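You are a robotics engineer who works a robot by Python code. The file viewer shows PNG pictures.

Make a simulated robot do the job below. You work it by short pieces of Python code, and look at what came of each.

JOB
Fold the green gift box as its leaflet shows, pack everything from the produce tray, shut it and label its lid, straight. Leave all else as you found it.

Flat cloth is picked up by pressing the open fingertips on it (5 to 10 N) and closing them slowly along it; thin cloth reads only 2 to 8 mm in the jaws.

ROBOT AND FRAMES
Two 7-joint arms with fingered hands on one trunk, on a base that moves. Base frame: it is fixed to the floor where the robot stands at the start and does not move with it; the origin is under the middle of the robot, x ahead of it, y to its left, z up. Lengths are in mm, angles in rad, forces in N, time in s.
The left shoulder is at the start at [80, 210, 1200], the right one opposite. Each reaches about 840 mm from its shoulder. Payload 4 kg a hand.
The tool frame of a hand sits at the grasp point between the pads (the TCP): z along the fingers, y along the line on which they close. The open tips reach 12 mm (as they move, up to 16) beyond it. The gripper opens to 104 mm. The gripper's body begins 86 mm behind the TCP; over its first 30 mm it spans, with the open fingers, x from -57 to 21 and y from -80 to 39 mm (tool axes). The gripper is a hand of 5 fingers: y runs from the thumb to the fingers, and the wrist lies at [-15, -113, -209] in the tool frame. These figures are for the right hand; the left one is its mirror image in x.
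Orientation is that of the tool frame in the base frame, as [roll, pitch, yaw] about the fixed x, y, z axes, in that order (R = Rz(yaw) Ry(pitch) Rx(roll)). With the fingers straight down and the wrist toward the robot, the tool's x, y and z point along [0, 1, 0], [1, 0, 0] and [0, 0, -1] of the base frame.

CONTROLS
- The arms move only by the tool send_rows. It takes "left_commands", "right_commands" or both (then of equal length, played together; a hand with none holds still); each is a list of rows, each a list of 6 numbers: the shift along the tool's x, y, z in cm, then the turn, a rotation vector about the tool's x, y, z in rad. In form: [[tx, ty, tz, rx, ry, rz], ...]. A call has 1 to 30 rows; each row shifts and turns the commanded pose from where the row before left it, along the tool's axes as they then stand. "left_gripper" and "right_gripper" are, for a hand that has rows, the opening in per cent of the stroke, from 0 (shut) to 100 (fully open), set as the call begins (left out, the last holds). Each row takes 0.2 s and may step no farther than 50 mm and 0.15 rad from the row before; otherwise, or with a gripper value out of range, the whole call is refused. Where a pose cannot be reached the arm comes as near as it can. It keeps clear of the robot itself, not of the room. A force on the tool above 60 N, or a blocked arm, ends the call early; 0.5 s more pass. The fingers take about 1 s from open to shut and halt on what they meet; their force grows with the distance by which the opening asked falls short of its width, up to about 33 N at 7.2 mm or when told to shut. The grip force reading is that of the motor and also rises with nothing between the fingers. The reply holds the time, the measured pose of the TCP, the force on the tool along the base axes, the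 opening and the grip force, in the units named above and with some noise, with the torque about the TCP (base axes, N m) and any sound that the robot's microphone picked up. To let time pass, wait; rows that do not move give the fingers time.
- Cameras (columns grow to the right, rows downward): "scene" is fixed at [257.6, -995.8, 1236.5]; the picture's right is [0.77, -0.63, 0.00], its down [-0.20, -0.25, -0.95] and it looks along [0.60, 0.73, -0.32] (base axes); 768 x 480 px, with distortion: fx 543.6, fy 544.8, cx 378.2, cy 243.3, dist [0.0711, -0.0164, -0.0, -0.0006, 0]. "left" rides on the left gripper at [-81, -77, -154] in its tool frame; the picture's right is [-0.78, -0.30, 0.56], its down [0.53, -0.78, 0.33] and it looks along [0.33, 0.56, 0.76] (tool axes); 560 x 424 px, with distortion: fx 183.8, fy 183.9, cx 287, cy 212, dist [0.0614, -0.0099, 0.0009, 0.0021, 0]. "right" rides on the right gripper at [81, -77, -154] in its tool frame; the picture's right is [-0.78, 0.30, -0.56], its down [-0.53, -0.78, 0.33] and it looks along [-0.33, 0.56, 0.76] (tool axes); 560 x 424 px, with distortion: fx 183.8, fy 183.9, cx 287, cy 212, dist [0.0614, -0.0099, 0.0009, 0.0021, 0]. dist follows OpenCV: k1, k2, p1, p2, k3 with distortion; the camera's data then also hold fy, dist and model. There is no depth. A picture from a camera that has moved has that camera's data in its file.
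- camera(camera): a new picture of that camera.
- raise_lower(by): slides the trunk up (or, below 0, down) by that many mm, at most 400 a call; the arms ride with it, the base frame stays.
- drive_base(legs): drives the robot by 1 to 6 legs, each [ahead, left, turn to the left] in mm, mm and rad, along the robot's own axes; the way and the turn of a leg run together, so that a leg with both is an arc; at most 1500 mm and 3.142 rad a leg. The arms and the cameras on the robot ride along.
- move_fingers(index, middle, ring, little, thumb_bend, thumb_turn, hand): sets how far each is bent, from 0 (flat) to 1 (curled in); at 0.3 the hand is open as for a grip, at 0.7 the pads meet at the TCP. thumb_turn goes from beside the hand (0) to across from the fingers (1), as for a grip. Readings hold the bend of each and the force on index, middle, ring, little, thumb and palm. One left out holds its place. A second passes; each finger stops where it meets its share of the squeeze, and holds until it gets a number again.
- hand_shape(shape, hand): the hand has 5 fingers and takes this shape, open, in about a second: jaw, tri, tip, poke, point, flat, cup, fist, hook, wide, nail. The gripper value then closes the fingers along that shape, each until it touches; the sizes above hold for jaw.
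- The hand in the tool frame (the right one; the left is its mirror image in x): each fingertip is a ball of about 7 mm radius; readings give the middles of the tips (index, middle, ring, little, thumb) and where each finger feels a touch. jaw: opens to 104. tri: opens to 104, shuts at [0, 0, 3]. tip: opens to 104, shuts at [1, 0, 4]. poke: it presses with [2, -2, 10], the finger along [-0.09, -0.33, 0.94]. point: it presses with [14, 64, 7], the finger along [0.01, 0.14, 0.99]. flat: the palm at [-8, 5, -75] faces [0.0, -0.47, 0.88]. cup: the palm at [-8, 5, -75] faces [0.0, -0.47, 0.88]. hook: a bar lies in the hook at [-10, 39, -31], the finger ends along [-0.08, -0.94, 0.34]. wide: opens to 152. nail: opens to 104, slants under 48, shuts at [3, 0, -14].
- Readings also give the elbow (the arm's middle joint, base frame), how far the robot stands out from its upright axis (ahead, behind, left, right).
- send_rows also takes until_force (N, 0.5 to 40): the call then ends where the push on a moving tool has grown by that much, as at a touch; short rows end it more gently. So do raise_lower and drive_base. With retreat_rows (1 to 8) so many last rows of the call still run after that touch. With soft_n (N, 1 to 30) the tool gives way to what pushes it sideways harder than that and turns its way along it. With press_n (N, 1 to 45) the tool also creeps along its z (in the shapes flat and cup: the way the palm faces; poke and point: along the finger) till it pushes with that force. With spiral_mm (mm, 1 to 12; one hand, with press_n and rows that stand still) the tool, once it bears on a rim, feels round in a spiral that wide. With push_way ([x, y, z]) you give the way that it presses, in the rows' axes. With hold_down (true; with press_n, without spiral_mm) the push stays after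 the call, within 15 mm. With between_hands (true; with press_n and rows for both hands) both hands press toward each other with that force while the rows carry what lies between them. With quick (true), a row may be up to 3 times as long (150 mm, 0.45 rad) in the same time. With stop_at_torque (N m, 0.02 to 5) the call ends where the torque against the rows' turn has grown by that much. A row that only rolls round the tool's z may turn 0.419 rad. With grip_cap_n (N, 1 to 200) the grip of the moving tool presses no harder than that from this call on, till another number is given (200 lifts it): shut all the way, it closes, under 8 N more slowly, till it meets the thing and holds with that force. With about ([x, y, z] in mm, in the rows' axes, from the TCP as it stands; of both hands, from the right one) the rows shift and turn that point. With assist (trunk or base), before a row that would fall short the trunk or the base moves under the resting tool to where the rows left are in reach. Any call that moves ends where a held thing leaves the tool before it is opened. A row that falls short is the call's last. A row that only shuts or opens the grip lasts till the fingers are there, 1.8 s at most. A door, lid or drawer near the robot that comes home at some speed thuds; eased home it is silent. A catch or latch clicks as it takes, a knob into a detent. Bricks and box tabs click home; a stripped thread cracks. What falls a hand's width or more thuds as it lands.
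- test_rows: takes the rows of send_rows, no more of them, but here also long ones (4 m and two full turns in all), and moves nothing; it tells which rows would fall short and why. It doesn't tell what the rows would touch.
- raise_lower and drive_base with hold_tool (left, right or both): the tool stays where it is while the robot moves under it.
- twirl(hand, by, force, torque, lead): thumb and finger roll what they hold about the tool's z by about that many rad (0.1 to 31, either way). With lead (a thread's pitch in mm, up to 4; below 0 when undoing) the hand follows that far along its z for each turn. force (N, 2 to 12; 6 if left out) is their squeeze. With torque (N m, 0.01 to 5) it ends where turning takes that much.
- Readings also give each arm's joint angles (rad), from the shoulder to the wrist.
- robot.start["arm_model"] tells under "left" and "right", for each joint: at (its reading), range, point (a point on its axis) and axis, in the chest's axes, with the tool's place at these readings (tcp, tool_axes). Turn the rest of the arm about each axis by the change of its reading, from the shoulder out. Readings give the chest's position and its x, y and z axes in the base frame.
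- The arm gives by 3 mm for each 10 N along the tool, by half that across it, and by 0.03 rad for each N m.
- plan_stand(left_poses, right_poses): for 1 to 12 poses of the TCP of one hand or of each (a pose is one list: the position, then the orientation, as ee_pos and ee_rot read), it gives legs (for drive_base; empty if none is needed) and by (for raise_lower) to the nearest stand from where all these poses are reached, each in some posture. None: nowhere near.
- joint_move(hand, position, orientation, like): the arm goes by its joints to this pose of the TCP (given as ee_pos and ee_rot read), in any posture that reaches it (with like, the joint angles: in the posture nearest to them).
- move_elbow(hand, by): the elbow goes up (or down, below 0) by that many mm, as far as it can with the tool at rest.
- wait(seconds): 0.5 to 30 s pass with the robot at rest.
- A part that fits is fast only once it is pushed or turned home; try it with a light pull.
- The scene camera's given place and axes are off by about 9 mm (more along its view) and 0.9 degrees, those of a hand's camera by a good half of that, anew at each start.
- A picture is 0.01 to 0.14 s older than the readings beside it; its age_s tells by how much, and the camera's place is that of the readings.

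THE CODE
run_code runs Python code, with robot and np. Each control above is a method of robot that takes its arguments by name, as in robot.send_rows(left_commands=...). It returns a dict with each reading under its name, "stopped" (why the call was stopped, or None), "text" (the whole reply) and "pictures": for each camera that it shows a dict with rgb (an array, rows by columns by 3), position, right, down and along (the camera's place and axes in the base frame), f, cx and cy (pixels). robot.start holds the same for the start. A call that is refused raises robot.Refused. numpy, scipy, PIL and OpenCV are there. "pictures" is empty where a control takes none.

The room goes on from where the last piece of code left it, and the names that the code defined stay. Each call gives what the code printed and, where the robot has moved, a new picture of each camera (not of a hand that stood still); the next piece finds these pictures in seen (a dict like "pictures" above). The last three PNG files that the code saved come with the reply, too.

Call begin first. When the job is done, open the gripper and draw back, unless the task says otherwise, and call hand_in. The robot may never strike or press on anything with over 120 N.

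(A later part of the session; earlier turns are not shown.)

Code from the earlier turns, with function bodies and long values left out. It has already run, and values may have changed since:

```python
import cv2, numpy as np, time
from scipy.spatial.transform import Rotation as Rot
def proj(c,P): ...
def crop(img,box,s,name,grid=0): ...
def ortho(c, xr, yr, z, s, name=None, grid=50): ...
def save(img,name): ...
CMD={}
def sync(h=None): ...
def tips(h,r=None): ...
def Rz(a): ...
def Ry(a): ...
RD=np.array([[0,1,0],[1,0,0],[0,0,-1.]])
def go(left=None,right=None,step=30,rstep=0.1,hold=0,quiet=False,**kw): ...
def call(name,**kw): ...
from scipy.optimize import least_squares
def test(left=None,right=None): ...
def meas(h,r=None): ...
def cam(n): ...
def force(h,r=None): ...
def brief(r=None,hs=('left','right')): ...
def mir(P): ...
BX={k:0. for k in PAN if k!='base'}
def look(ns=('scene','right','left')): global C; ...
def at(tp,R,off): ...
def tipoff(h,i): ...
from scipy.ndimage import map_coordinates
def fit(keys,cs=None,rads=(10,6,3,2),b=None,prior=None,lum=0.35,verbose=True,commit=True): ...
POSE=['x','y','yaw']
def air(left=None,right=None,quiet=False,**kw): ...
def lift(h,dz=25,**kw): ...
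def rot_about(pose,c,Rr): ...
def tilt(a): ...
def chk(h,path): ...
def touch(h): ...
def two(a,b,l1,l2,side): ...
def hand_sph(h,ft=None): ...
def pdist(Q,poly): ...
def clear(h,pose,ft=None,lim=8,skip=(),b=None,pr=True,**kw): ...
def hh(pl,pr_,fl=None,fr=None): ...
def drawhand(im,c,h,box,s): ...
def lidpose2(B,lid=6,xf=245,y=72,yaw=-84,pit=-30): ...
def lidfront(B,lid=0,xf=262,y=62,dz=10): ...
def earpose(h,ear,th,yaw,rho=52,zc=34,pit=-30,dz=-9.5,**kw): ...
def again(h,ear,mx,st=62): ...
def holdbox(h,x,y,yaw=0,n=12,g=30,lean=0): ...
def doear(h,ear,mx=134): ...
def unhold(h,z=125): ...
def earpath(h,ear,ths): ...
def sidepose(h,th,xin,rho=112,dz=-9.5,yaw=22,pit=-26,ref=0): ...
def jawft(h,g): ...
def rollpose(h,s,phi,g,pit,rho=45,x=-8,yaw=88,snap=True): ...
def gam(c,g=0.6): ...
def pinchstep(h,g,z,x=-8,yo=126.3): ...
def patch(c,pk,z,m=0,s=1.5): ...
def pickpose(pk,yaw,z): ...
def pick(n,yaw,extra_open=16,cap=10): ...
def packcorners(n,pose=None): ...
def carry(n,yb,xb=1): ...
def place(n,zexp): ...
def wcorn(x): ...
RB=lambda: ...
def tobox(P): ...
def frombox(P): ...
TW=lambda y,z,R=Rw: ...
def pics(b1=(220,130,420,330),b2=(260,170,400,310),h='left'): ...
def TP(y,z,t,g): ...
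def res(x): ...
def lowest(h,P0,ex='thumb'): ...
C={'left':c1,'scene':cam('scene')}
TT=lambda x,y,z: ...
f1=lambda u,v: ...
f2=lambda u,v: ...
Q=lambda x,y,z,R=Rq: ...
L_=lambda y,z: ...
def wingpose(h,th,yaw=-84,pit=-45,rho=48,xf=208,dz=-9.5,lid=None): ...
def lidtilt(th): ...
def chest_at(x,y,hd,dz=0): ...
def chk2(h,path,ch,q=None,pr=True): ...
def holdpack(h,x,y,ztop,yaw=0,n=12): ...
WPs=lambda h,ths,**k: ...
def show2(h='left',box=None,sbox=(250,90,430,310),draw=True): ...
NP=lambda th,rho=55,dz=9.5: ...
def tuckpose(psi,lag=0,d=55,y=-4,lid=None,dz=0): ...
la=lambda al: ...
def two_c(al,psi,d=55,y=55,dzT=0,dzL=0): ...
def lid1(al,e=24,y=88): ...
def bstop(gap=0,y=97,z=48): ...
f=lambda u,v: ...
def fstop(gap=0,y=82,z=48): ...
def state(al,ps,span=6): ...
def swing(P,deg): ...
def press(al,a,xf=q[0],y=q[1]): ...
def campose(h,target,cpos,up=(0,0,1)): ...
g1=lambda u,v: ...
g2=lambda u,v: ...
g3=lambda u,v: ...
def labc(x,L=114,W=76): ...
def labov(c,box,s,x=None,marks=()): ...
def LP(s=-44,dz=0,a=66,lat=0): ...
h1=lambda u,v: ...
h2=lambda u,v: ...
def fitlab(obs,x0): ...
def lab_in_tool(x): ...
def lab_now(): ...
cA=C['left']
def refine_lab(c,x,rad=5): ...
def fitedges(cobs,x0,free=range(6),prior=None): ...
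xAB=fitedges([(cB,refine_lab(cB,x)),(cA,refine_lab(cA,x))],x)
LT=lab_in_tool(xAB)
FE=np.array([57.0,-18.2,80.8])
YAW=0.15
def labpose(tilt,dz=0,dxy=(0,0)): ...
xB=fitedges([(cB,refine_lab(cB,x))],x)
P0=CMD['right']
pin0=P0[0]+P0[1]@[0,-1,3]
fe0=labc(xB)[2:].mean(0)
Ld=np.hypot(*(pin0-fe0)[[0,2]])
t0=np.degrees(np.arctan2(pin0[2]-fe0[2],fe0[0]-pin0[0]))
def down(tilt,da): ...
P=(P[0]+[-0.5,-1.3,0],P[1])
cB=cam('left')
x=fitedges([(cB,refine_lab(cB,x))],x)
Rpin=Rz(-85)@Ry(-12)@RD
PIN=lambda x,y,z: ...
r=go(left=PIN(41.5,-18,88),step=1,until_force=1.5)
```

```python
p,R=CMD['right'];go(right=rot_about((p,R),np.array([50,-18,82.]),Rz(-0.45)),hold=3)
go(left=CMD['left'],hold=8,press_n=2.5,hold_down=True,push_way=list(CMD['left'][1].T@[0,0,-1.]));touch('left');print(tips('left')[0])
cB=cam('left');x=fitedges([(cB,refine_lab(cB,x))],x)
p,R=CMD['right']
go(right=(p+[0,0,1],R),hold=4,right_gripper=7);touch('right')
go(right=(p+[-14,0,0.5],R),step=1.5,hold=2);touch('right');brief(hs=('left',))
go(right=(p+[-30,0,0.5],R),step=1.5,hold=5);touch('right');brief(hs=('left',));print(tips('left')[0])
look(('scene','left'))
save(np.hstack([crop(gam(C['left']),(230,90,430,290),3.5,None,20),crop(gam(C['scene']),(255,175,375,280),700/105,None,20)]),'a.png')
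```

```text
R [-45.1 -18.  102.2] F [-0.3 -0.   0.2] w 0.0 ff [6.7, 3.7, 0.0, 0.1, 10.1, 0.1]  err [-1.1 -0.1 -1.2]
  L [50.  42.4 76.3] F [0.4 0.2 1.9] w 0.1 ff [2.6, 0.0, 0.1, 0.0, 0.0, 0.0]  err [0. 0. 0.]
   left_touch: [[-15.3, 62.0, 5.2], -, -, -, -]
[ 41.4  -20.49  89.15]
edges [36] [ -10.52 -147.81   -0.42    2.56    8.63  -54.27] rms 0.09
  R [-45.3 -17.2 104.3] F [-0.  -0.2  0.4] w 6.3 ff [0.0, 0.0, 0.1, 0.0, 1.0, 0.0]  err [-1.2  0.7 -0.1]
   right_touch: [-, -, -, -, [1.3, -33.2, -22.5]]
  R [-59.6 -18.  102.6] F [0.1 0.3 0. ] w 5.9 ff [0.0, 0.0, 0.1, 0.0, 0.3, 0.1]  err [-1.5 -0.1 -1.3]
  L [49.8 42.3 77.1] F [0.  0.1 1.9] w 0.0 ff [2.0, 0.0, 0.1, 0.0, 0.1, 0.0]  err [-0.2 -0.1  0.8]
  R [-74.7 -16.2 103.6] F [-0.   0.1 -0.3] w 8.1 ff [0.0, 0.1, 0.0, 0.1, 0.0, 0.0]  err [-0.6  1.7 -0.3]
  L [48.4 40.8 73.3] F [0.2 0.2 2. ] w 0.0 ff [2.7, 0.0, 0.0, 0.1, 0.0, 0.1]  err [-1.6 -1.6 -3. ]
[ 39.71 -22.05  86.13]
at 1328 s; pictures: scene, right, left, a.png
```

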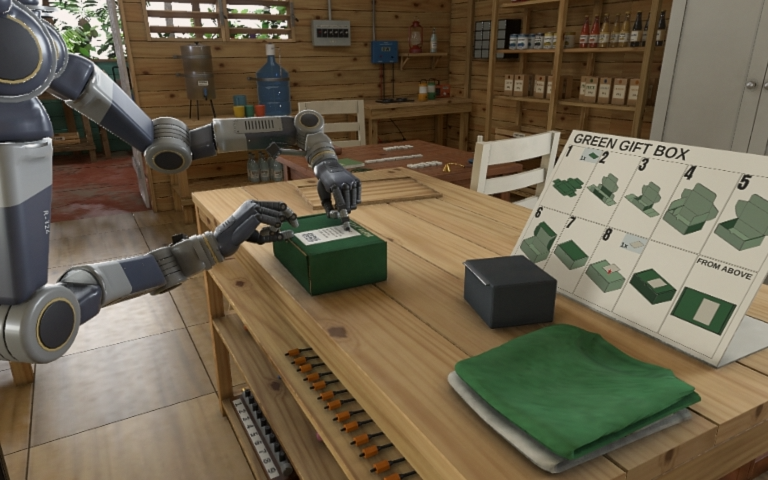

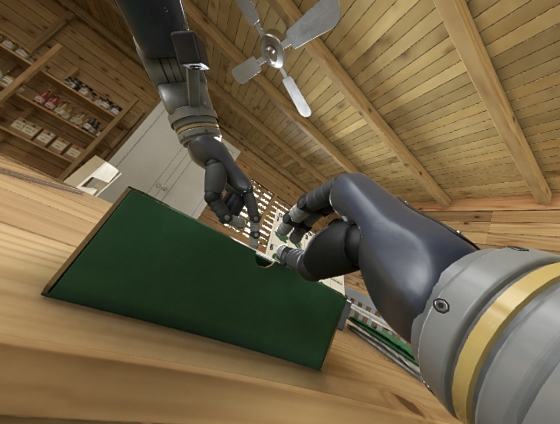

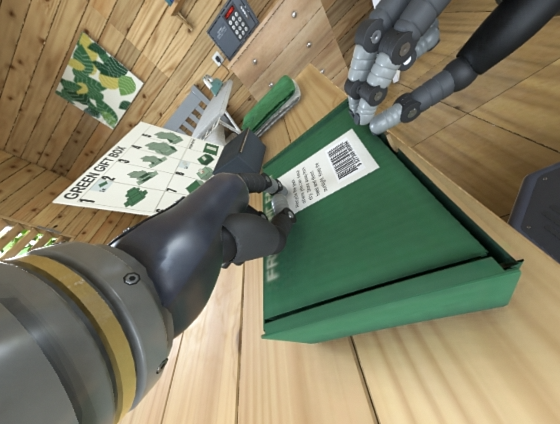

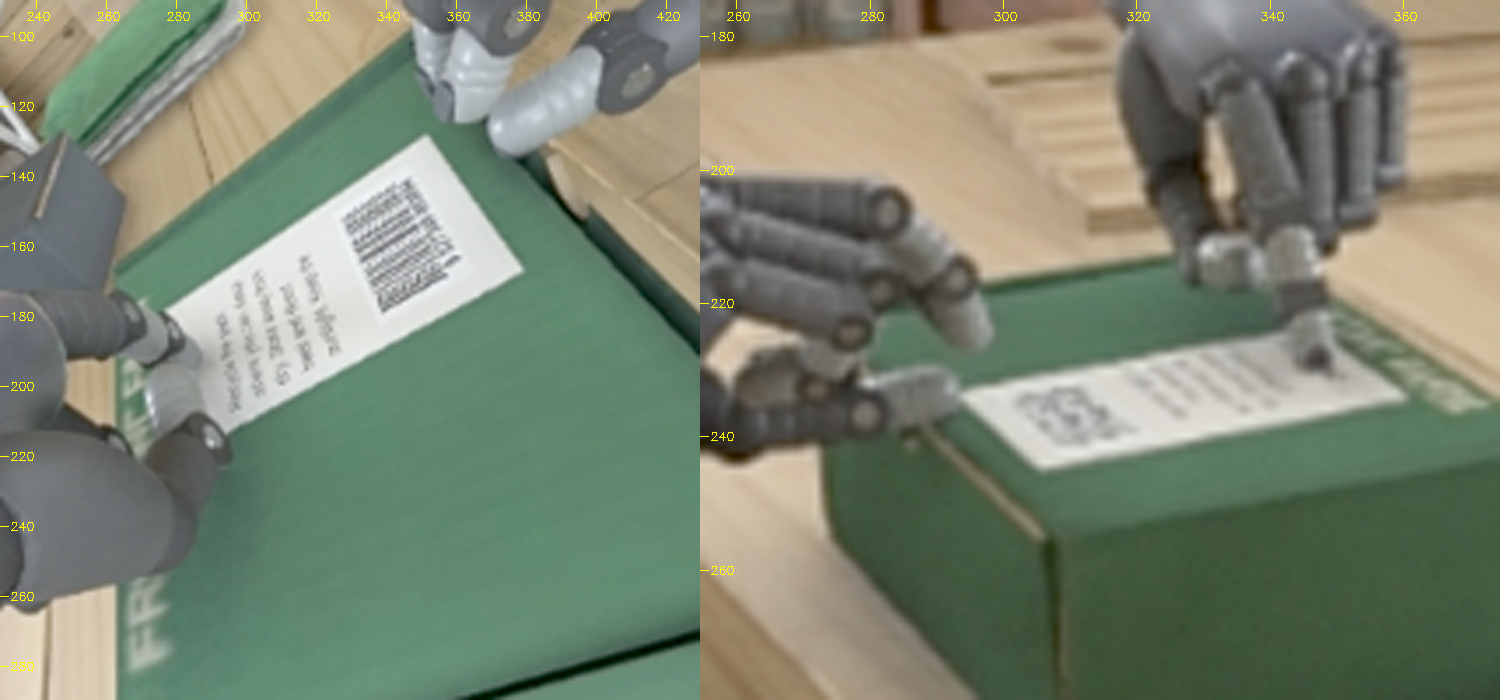

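```python
lift('left',15)
p,R=CMD['right']
air(right=[(p+[-25,0,15],R),(np.array([-130,-130,190.]),Ry(-45)@RD)],left=[PIN(60,-18,140),(np.array([85,-10,185.]),Rz(-80)@Ry(8)@RD)],step=15,hold=3)
def measure_label(name='a.png'):
    global cB,xL
    cB=cam('left');x0=np.array([-1,-19,80.3,0.3,0,0.])
    xL=fitedges([(cB,refine_lab(cB,x0))],x0,free=(0,1,2,3));xL=fitedges([(cB,refine_lab(cB,xL,3))],xL,free=(0,1,2,3))
    o=ortho(gam(cB,0.8),(-100,100),(-140,140),80.5,4,grid=0).astype(float)
    Rr=o[...,0]
    # back edge of the lid (green against wood), left gap line
    ys=np.arange(-95,96,5);rows=[]
    for y in ys:
        col=Rr[:,int((140-y)*4)-4:int((140-y)*4)+5].mean(1);seg=slice(int((100-83)*4),int((100-74.5)*4));d=-np.gradient(col)[seg];j=np.argmax(d);w=np.clip(d[max(j-4,0):j+5],0,None);rows.append(100-(seg.start+(np.arange(max(j-4,0),j+5)[:len(w)]*w).sum()/w.sum())/4)
    k=np.polyfit(ys,rows,1);yawb=-np.degrees(k[0]);print('back edge x at y=0 %.1f, box yaw %.2f'%(k[1],yawb))
    xs=np.arange(-55,66,5);cols=[]
    for x_ in xs:
        row=o[int((100-x_)*4)-4:int((100-x_)*4)+5,:,1].mean(0);seg=slice(int((140-117)*4),int((140-104)*4));cols.append(140-(seg.start+np.argmin(row[seg]))/4)
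    k2=np.polyfit(xs,cols,1);print('left gap y at x=0 %.1f yaw %.2f'%(k2[1],np.degrees(k2[0])))
    print('label: from back edge %.1f, right of centre %.1f, yaw rel %.2f'%(k[1]-xL[0],(k2[1]-109)-xL[1],xL[3]-yawb))
    save(ortho(gam(cB,0.8),(-100,100),(-140,140),80.5,4,grid=20),name)
measure_label()
```

```text
L [ 84.4 -10.2 185.1] F [0.2 0.5 0.7] w 96.0 ff [0.0, 0.1, 0.0, 0.0, 0.1, 0.0]  err [-0.6 -0.2  0.1]
  R [-130.2 -129.3  190.3] F [ 0.5 -0.8  0.4] w 8.1 ff [0.0, 0.0, 0.1, 0.0, 0.1, 0.0]  err [-0.2  0.7  0.3]
edges [95] [ -1.83 -17.06  80.4   -1.09   0.     0.  ] rms 0.16
edges [96] [ -1.81 -17.05  80.3   -1.09   0.     0.  ] rms 0.15
back edge x at y=0 78.0, box yaw -0.26
left gap y at x=0 111.9 yaw 0.26
label: from back edge 79.8, right of centre 20.0, yaw rel -0.83
at 1333 s; pictures: scene, right, left, a.png
```

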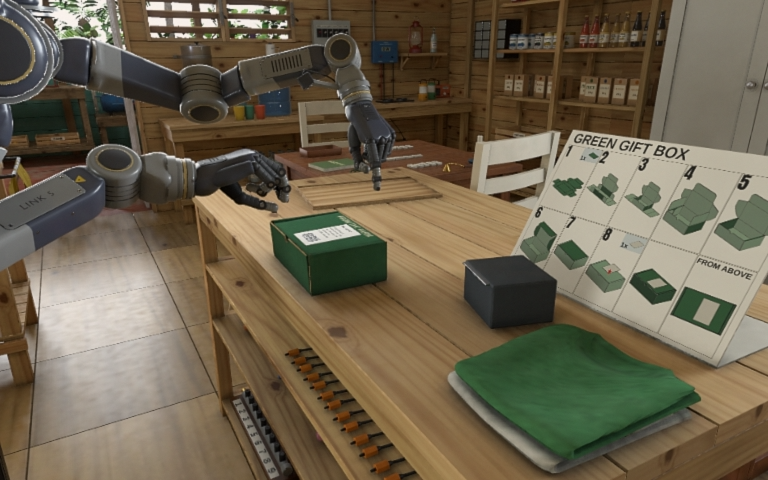

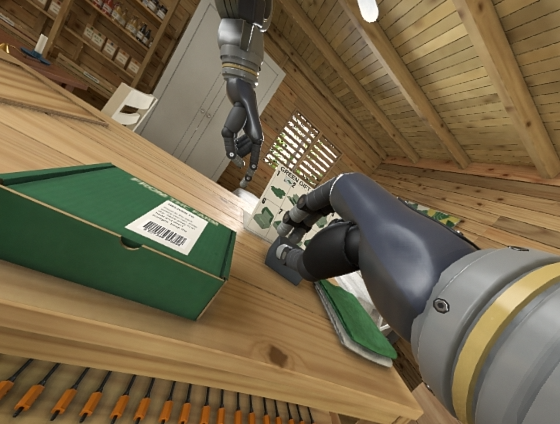

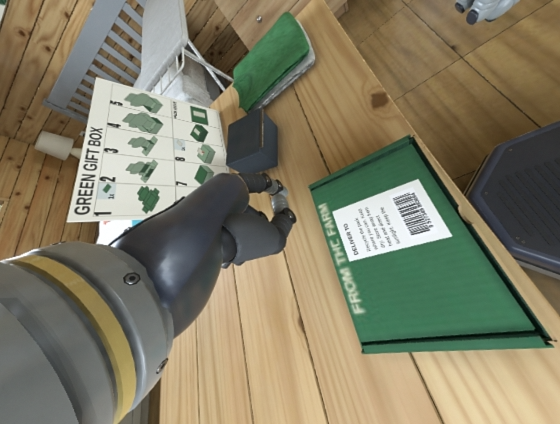

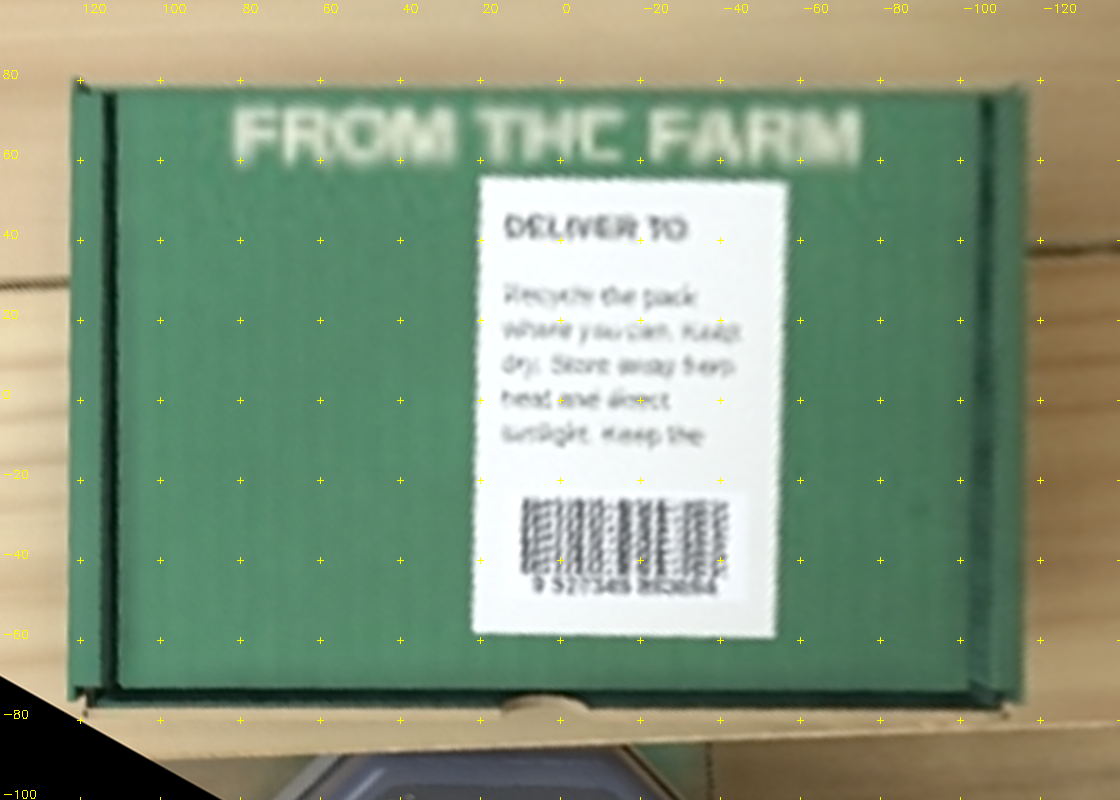

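```python
Rpin=Rz(-85)@Ry(-5)@RD
def dab(u,v,n=5,hold=5,quiet=True):
    q=xL[:3]+Rz(xL[3])@[u,v,0]
    air(left=PIN(q[0],q[1],95),step=15,quiet=True,hold=1)
    r=go(left=PIN(q[0],q[1],81),step=2,until_force=2,quiet=True)
    r=go(left=CMD['left'],hold=hold,press_n=n,push_way=list(CMD['left'][1].T@[0,0,-1.]),quiet=True)
    print((u,v),tips('left')[0].round(1),force('left').round(1),r['left_finger forces'])
    lift('left',9)
clear('left',PIN(0,-18,86),lim=20);t=test(left=[PIN(0,-18,130),PIN(0,-18,86),PIN(-48,-45,86),PIN(45,10,86)])
air(left=PIN(0,-18,130),step=20,quiet=True)
dab(0,0,n=8,hold=10)
air(left=[PIN(20,-18,140),(np.array([85,-10,185.]),Rz(-80)@Ry(8)@RD)],step=15,hold=3,quiet=True)
measure_label()
```

```text
[ 8. 47. 80.] {} lid:index_tip -2; lid:index 9
TEST every row is in reach
left fingertips at the last pose, as now bent (base frame): [[857.0, -108.0, 904.0], [890.0, -37.0, 955.0], [905.0, -35.0, 961.0], [918.0, -37.0, 965.0], [858.0, -73.0, 929.0]]
   >> STOP:stopped in row 7 (left hand): the force on the tool changed by as much as was asked; the commanded pose now li
(0, 0) [ -0.7 -18.2  82.1] [-0.3  1.3  6.7] [8.6, 0.1, 0.1, 0.0, 0.1, 0.0]
edges [96] [ -1.2  -19.02  80.88  -1.07   0.     0.  ] rms 0.16
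edges [96] [ -1.21 -19.09  80.72  -1.08   0.     0.  ] rms 0.16
back edge x at y=0 78.8, box yaw -0.27
left gap y at x=0 110.2 yaw 0.29
label: from back edge 80.0, right of centre 20.3, yaw rel -0.80
at 1346 s; pictures: scene, left, a.png
```

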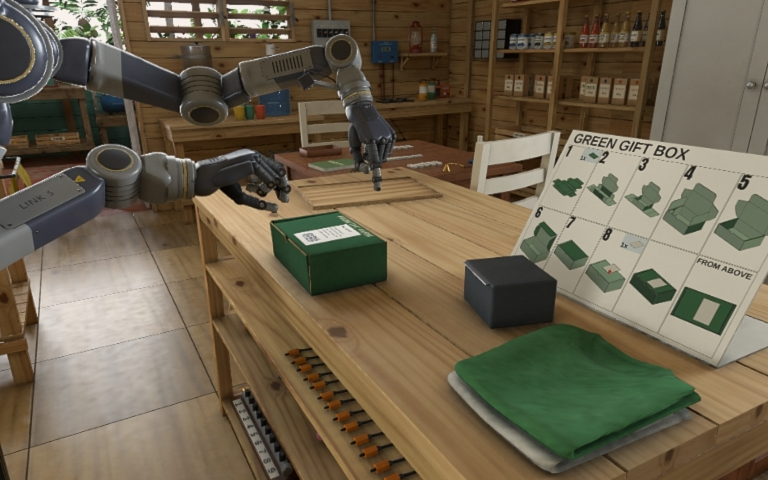

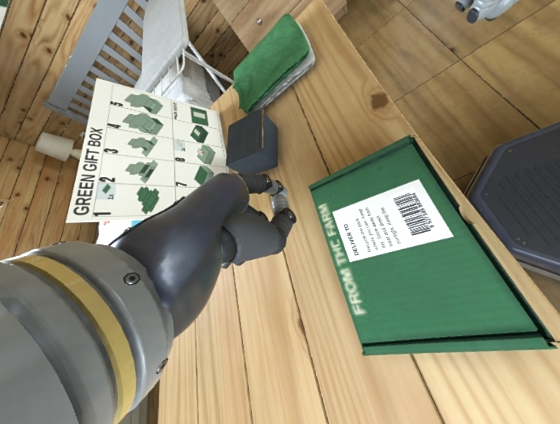

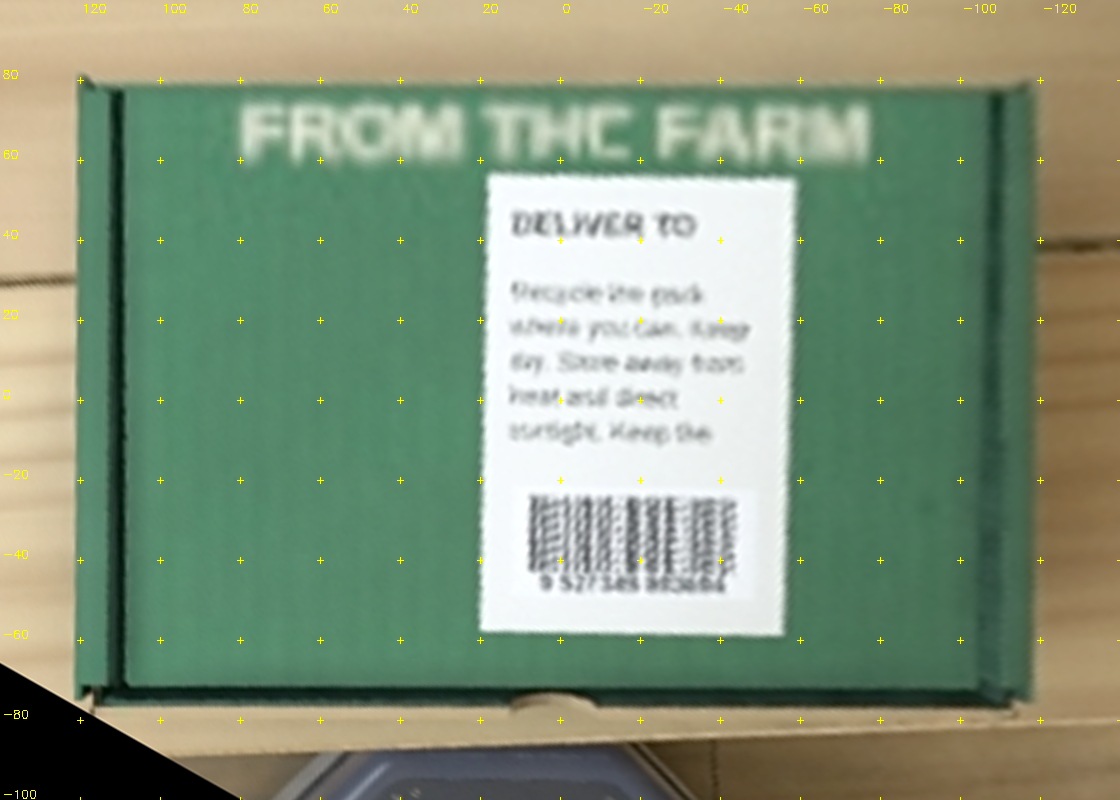

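```python
air(left=[PIN(45,5,135)],step=20,quiet=True)
for i,u in enumerate((45,16,-16,-45)):
    for v in (26,0,-26)[::1 if i%2==0 else -1]:
        dab(u,v,n=(6,5.5,5,4.5)[i],hold=6)
air(left=[PIN(-20,-10,140),(np.array([85,-10,185.]),Rz(-80)@Ry(8)@RD)],step=15,hold=3,quiet=True)
measure_label()
look();BX['T']=88;fit(POSE+['lid','B','F'],rads=(3,2),prior={'B':2,'F':2});print('alpha %.1f'%(180-BX['B']-BX['lid']))
save(crop(gam(C['scene']),(255,195,400,305),7,None,20),'b.png')
```

```text
>> STOP:stopped in row 6 (left hand): the force on the tool changed by as much as was asked; the commanded pose now li
(45, 26) [43.8  4.  86.2] [0.  0.7 3.8] [5.7, 0.0, 0.0, 0.0, 0.0, 0.1]
   >> STOP:stopped in row 6 (left hand): the force on the tool changed by as much as was asked; the commanded pose now li
(45, 0) [ 43.4 -19.6  85.8] [-0.6  0.2  3.7] [6.0, 0.0, 0.0, 0.1, 0.0, 0.0]
   >> STOP:stopped in row 7 (left hand): the force on the tool changed by as much as was asked; the commanded pose now li
(45, -26) [ 42.3 -45.4  86.2] [-0.1  0.6  3.8] [5.8, 0.0, 0.0, 0.0, 0.0, 0.0]
   >> STOP:stopped in row 6 (left hand): the force on the tool changed by as much as was asked; the commanded pose now li
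(16, -26) [ 13.8 -46.   85.2] [-0.1  0.2  4. ] [4.8, 0.0, 0.1, 0.0, 0.0, 0.1]
   >> STOP:stopped in row 7 (left hand): the force on the tool changed by as much as was asked; the commanded pose now li
(16, 0) [ 15.1 -18.7  85.1] [-0.6  1.1  4.1] [4.9, 0.0, 0.0, 0.0, 0.0, 0.0]
   >> STOP:stopped in row 7 (left hand): the force on the tool changed by as much as was asked; the commanded pose now li
(16, 26) [14.9  5.2 84.2] [-0.1  0.6  3.4] [4.8, 0.0, 0.0, 0.1, 0.0, 0.0]
   >> STOP:stopped in row 8 (left hand): the force on the tool changed by as much as was asked; the commanded pose now li
(-16, 26) [-14.3   7.6  85.9] [-0.  -0.1  3.7] [4.7, 0.1, 0.1, 0.1, 0.0, 0.1]
   >> STOP:stopped in row 7 (left hand): the force on the tool changed by as much as was asked; the commanded pose now li
(-16, 0) [-15.2 -18.5  84.8] [0.  0.4 3.7] [5.6, 0.0, 0.0, 0.1, 0.0, 0.0]
   >> STOP:stopped in row 8 (left hand): the force on the tool changed by as much as was asked; the commanded pose now li
(-16, -26) [-17.8 -47.2  84.1] [-0.1  0.7  3.8] [4.3, 0.1, 0.0, 0.1, 0.1, 0.0]
   >> STOP:stopped in row 7 (left hand): the force on the tool changed by as much as was asked; the commanded pose now li
(-45, -26) [-48.9 -45.3  82.4] [0.4 1.  3.3] [4.1, 0.1, 0.0, 0.0, 0.1, 0.0]
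   >> STOP:stopped in row 7 (left hand): the force on the tool changed by as much as was asked; the commanded pose now li
(-45, 0) [-44.4 -20.5  83.3] [0.2 0.4 3.4] [4.6, 0.0, 0.0, 0.0, 0.0, 0.0]
   >> STOP:stopped in row 7 (left hand): the force on the tool changed by as much as was asked; the commanded pose now li
(-45, 26) [-44.9   6.4  85. ] [0.3 0.6 3.5] [3.8, 0.0, 0.0, 0.1, 0.0, 0.1]
edges [95] [ -0.39 -17.13  79.98  -1.11   0.     0.  ] rms 0.18
edges [96] [ -0.36 -17.09  79.94  -1.03   0.     0.  ] rms 0.19
back edge x at y=0 79.3, box yaw -0.19
left gap y at x=0 111.8 yaw 0.32
label: from back edge 79.7, right of centre 19.9, yaw rel -0.84
fit x=4.8(0.2) y=1.7(0.1) yaw=-0.4(0.1) lid=84.8(0.2) B=95.9(0.2) F=89.6(0.2) inl 1026 / 1377
alpha -0.7
at 1422 s; pictures: scene, a.png, b.png
```

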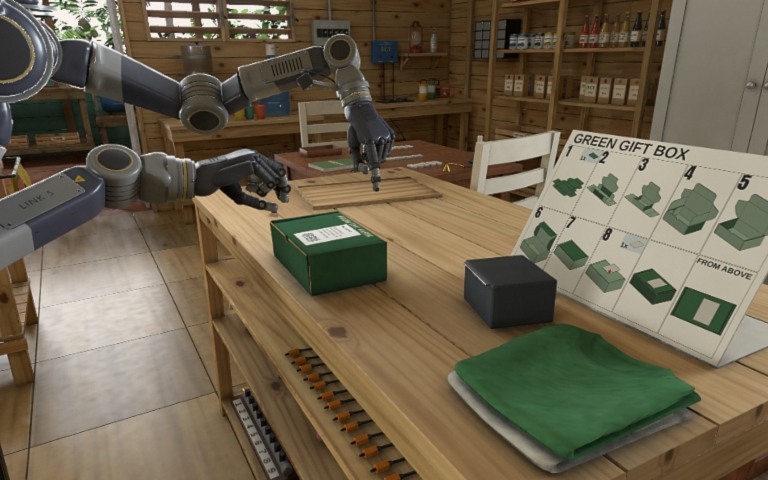

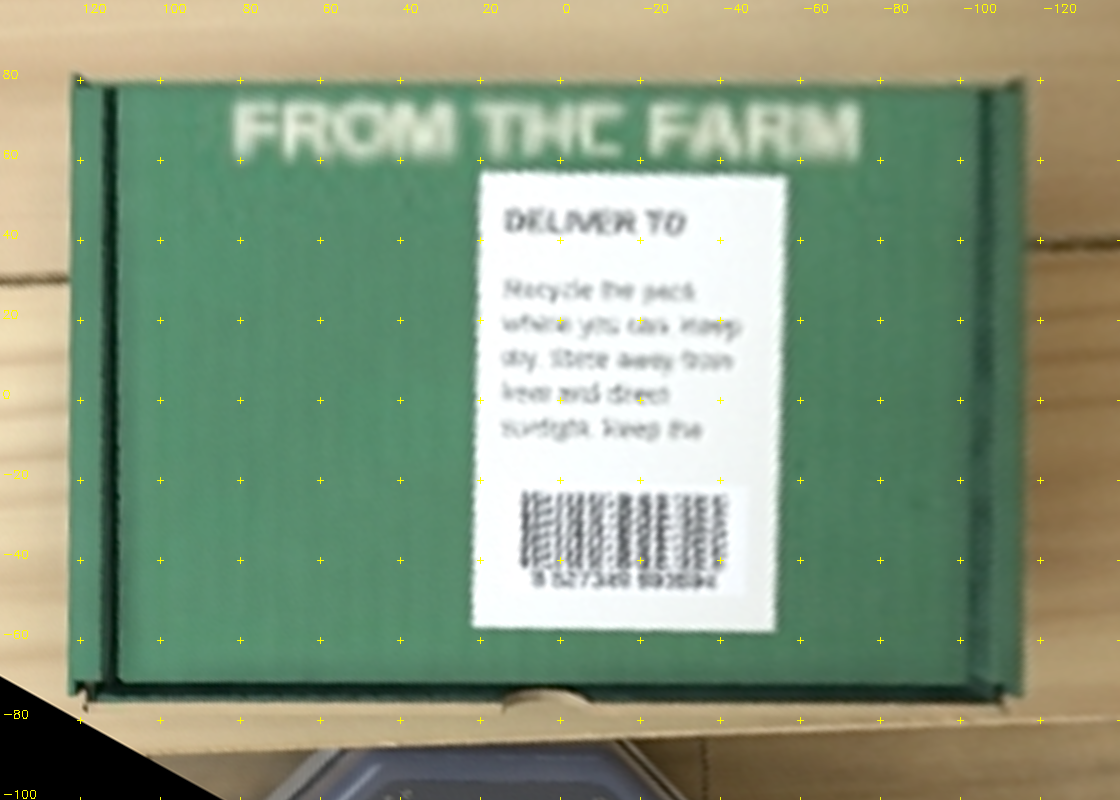

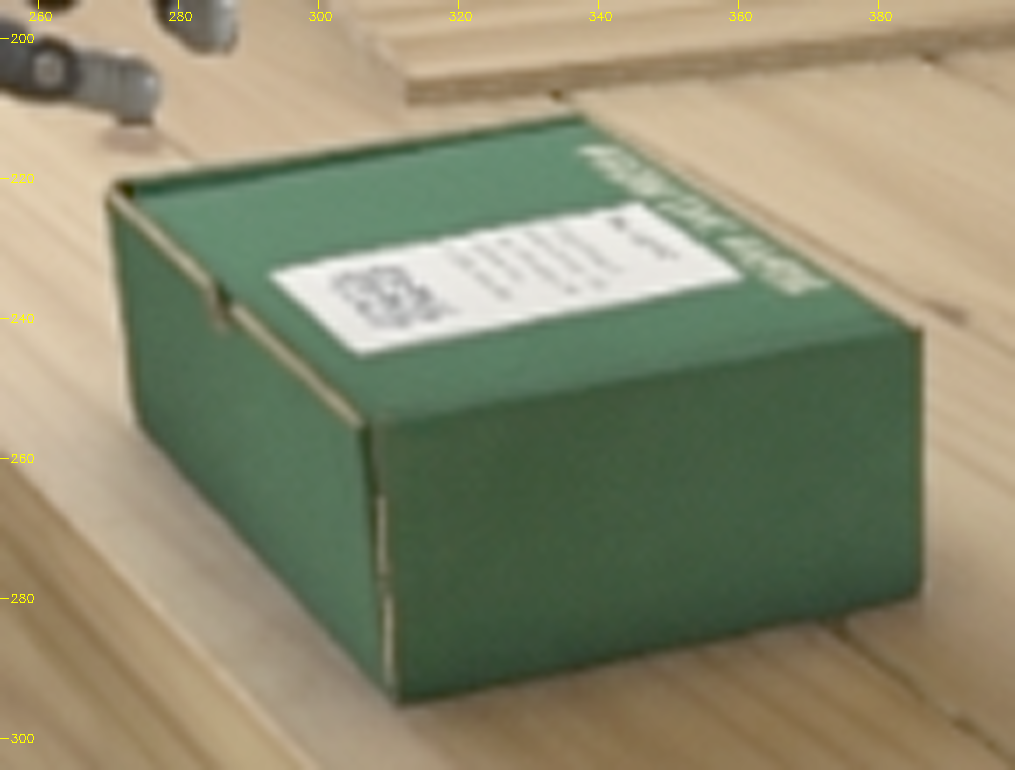

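```python
q=xL[:3]
air(left=[PIN(q[0],q[1],135),PIN(q[0],q[1],95)],step=15,quiet=True)
go(left=PIN(q[0],q[1],81),step=2,until_force=1.5,quiet=True)
pw=list(CMD['left'][1].T@[0,0,-1.])
go(left=CMD['left'],hold=5,press_n=2.5,push_way=pw);t_a=tips('left')[0]
p,R=CMD['left'];go(left=(p+[0,6,0],R),step=1,hold=2,press_n=2.5,push_way=pw);print(tips('left')[0]-t_a)
lift('left',12)
air(left=[PIN(20,-18,140),(np.array([85,-10,185.]),Rz(-80)@Ry(8)@RD)],step=15,hold=3,quiet=True)
measure_label()
```

```text
>> STOP:stopped in row 7 (left hand): the force on the tool changed by as much as was asked; the commanded pose now li
  L [ 9.  45.8 79.2] F [-0.1  0.4  1.6] w 0.0 ff [2.8, 0.0, 0.1, 0.0, 0.1, 0.1]  err [0. 0. 0.]
  L [ 8.2 50.6 80. ] F [-0.4 -1.   2.7] w 95.8 ff [3.3, 0.1, 0.0, 0.0, 0.0, 0.0]  err [0. 0. 0.]
[-1.43  5.57  0.29]
edges [95] [ -2.55 -17.7   80.21  -1.12   0.     0.  ] rms 0.13
edges [96] [ -2.5  -17.61  80.32  -1.11   0.     0.  ] rms 0.2
back edge x at y=0 77.2, box yaw -0.34
left gap y at x=0 111.4 yaw 0.16
label: from back edge 79.7, right of centre 20.0, yaw rel -0.76
at 1436 s; pictures: scene, left, a.png
```

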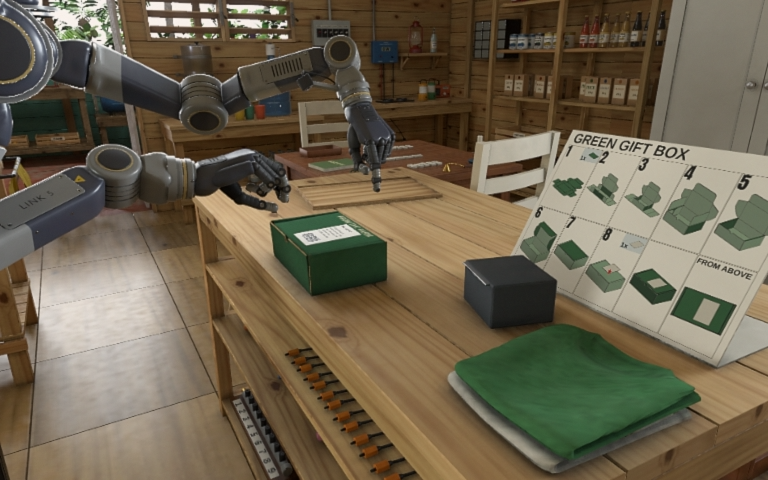

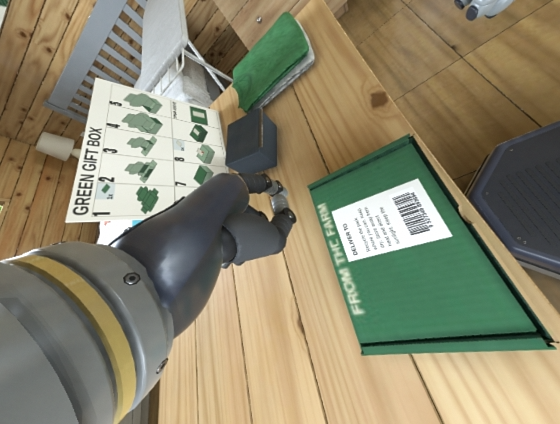

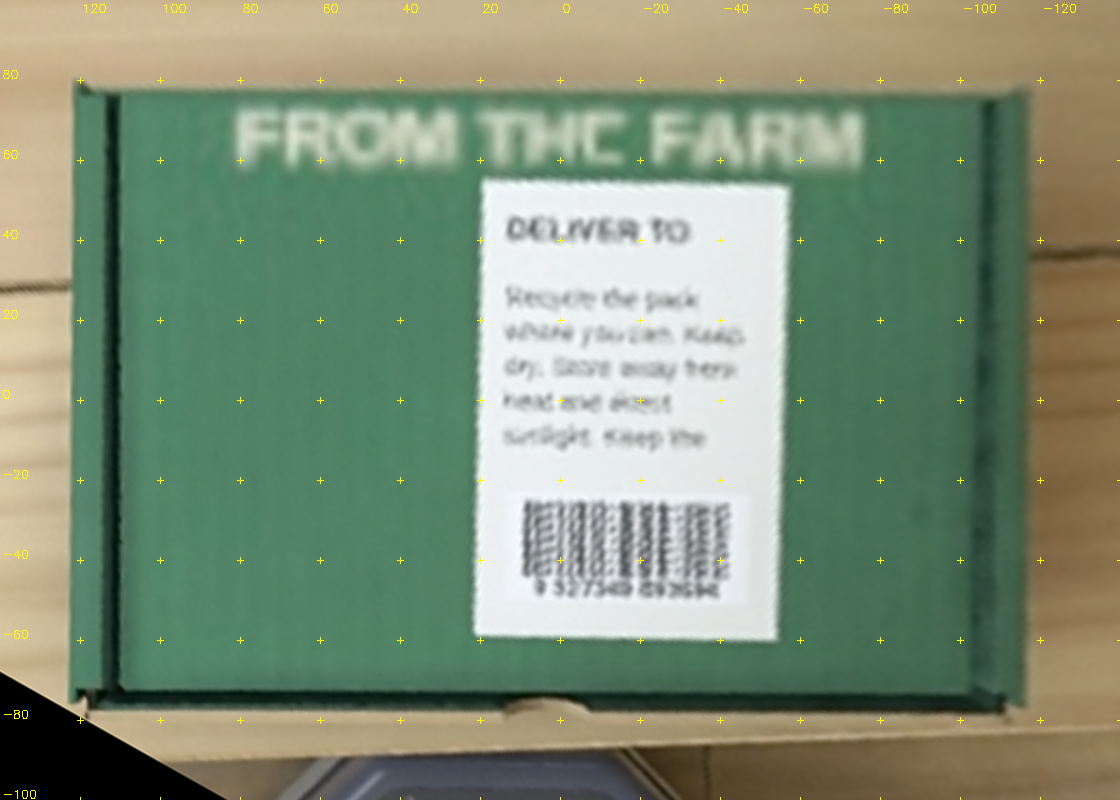

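```python
air(left=[(np.array([40,150,230.]),Rz(-40)@Ry(-10)@RD),(np.array([60,520,230.]),Rz(35)@Ry(-20)@RD)],step=25,hold=3,quiet=True)
cT=cam('left')
air(left=[(np.array([-60,330,240.]),Rz(0)@Ry(-25)@RD),(np.array([-150,230,240.]),Ry(-35)@RD)],right=[(np.array([-140,-200,220.]),Ry(-40)@RD),(np.array([-150,-280,240.]),Ry(-35)@RD)],step=25,quiet=True)
for h in('left','right'): call('hand_shape',hand=h,shape='jaw')
go(left=CMD['left'],right=CMD['right'],left_gripper=100,right_gripper=100,grip_cap_n=200,hold=4,quiet=True)
call('drive_base',legs=[[-120.,0.,0.]]);call('wait',seconds=20);sync();brief()
look();fit(POSE+['lid','B','F'],rads=(3,2),prior={'B':2,'F':2});print('alpha %.1f'%(180-BX['B']-BX['lid']))
s0=robot.start['pictures']['scene']['rgb'];s1=C['scene']['rgb']
save(np.vstack([np.hstack([s0,s1]),np.hstack([np.clip(np.abs(s0.astype(int)-s1.astype(int))*3,0,255).astype(np.uint8),cv2.resize(cT['rgb'],(768,582))[:480]])]),'a.png')
```

```text
>> right hand out of reach, approached as far as the arm can: row 11 (row 11: the arm would meet the robot's body; short by 13.0 mm and 0.017 rad)
!! off/contact left [60.24 65.29 -2.3 ]
!! off/contact right [  9.58  69.1  -16.2 ]
  L [-211.6  296.6  237.1] F [-0. -0. -0.] w 97.2 ff [0.1, 0.0, 0.0, 0.0, 0.0, 0.1]  err [0. 0. 0.]
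  R [-262.  -210.   224.5] F [0. 0. 0.] w 102.7 ff [0.1, 0.1, 0.0, 0.0, 0.0, 0.0]  err [0. 0. 0.]
fit x=4.5(0.3) y=2.2(0.2) yaw=-0.1(0.1) lid=86.3(0.5) B=95.3(0.4) F=88.4(0.4) inl 1162 / 1489
alpha -1.7
at 1470 s; pictures: scene, right, left, a.png
```

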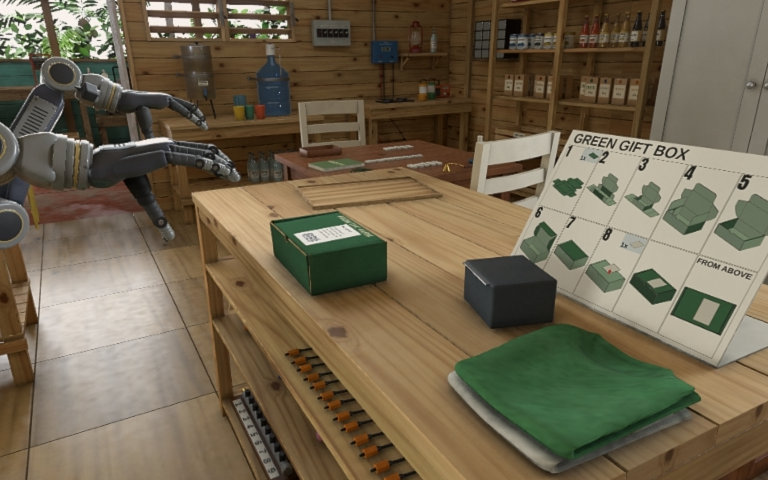

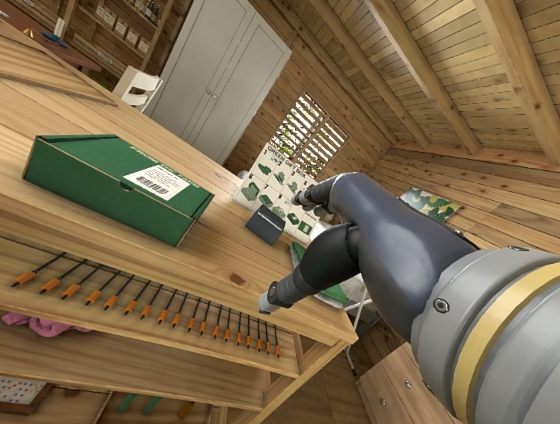

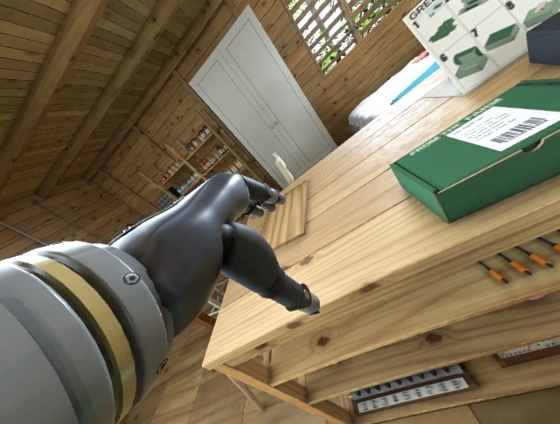

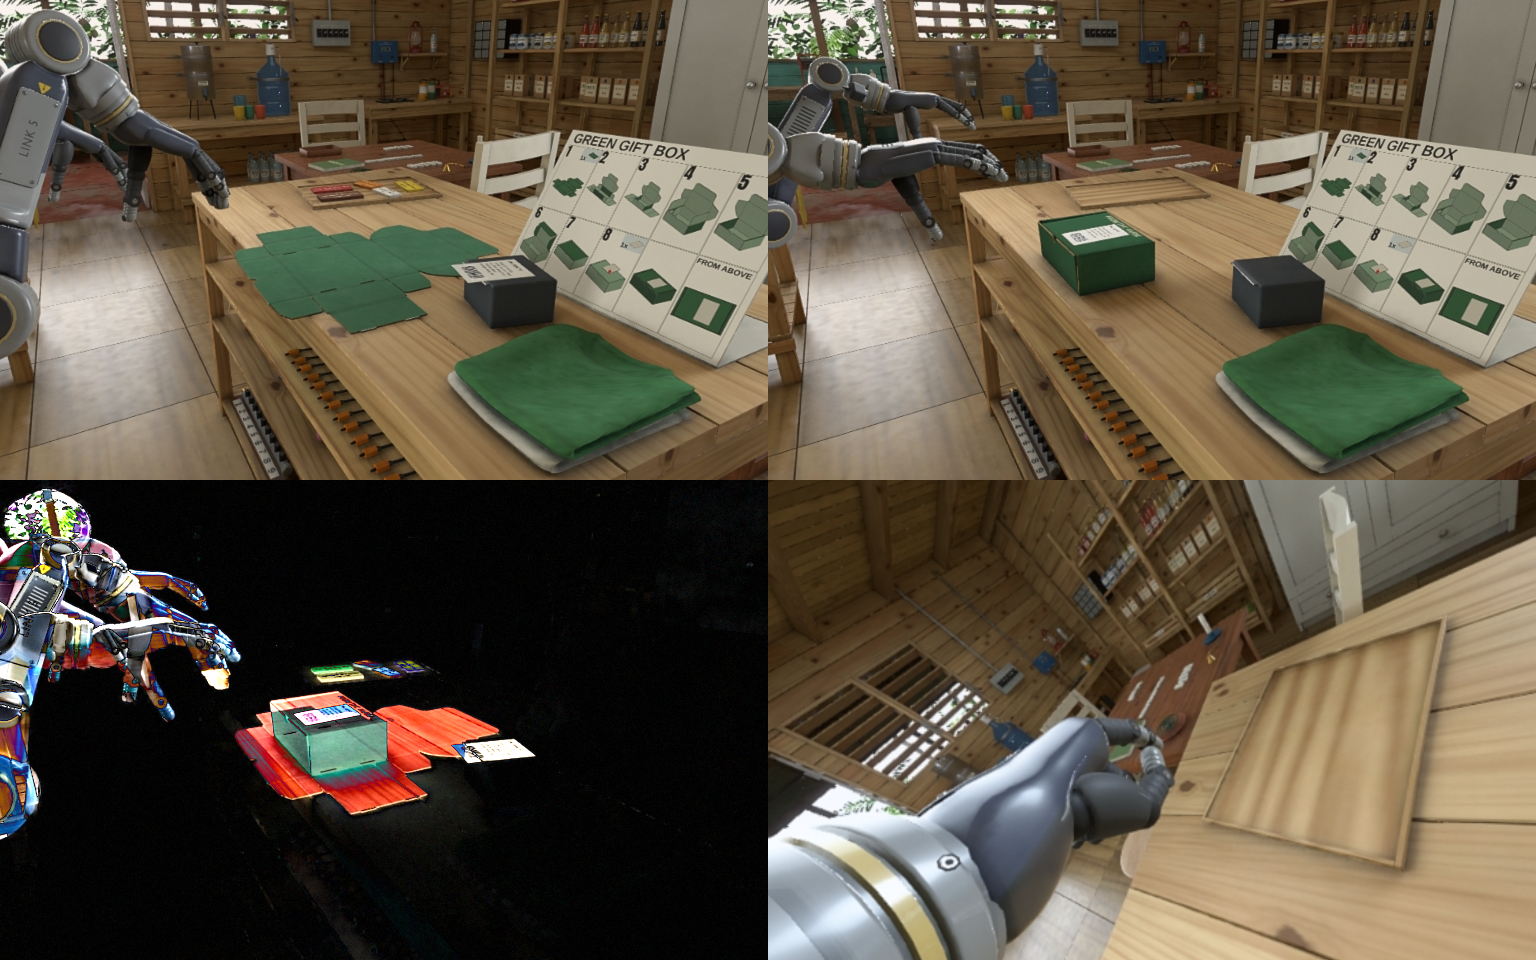

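Request:
hand_in()

```text
Handed in.
```

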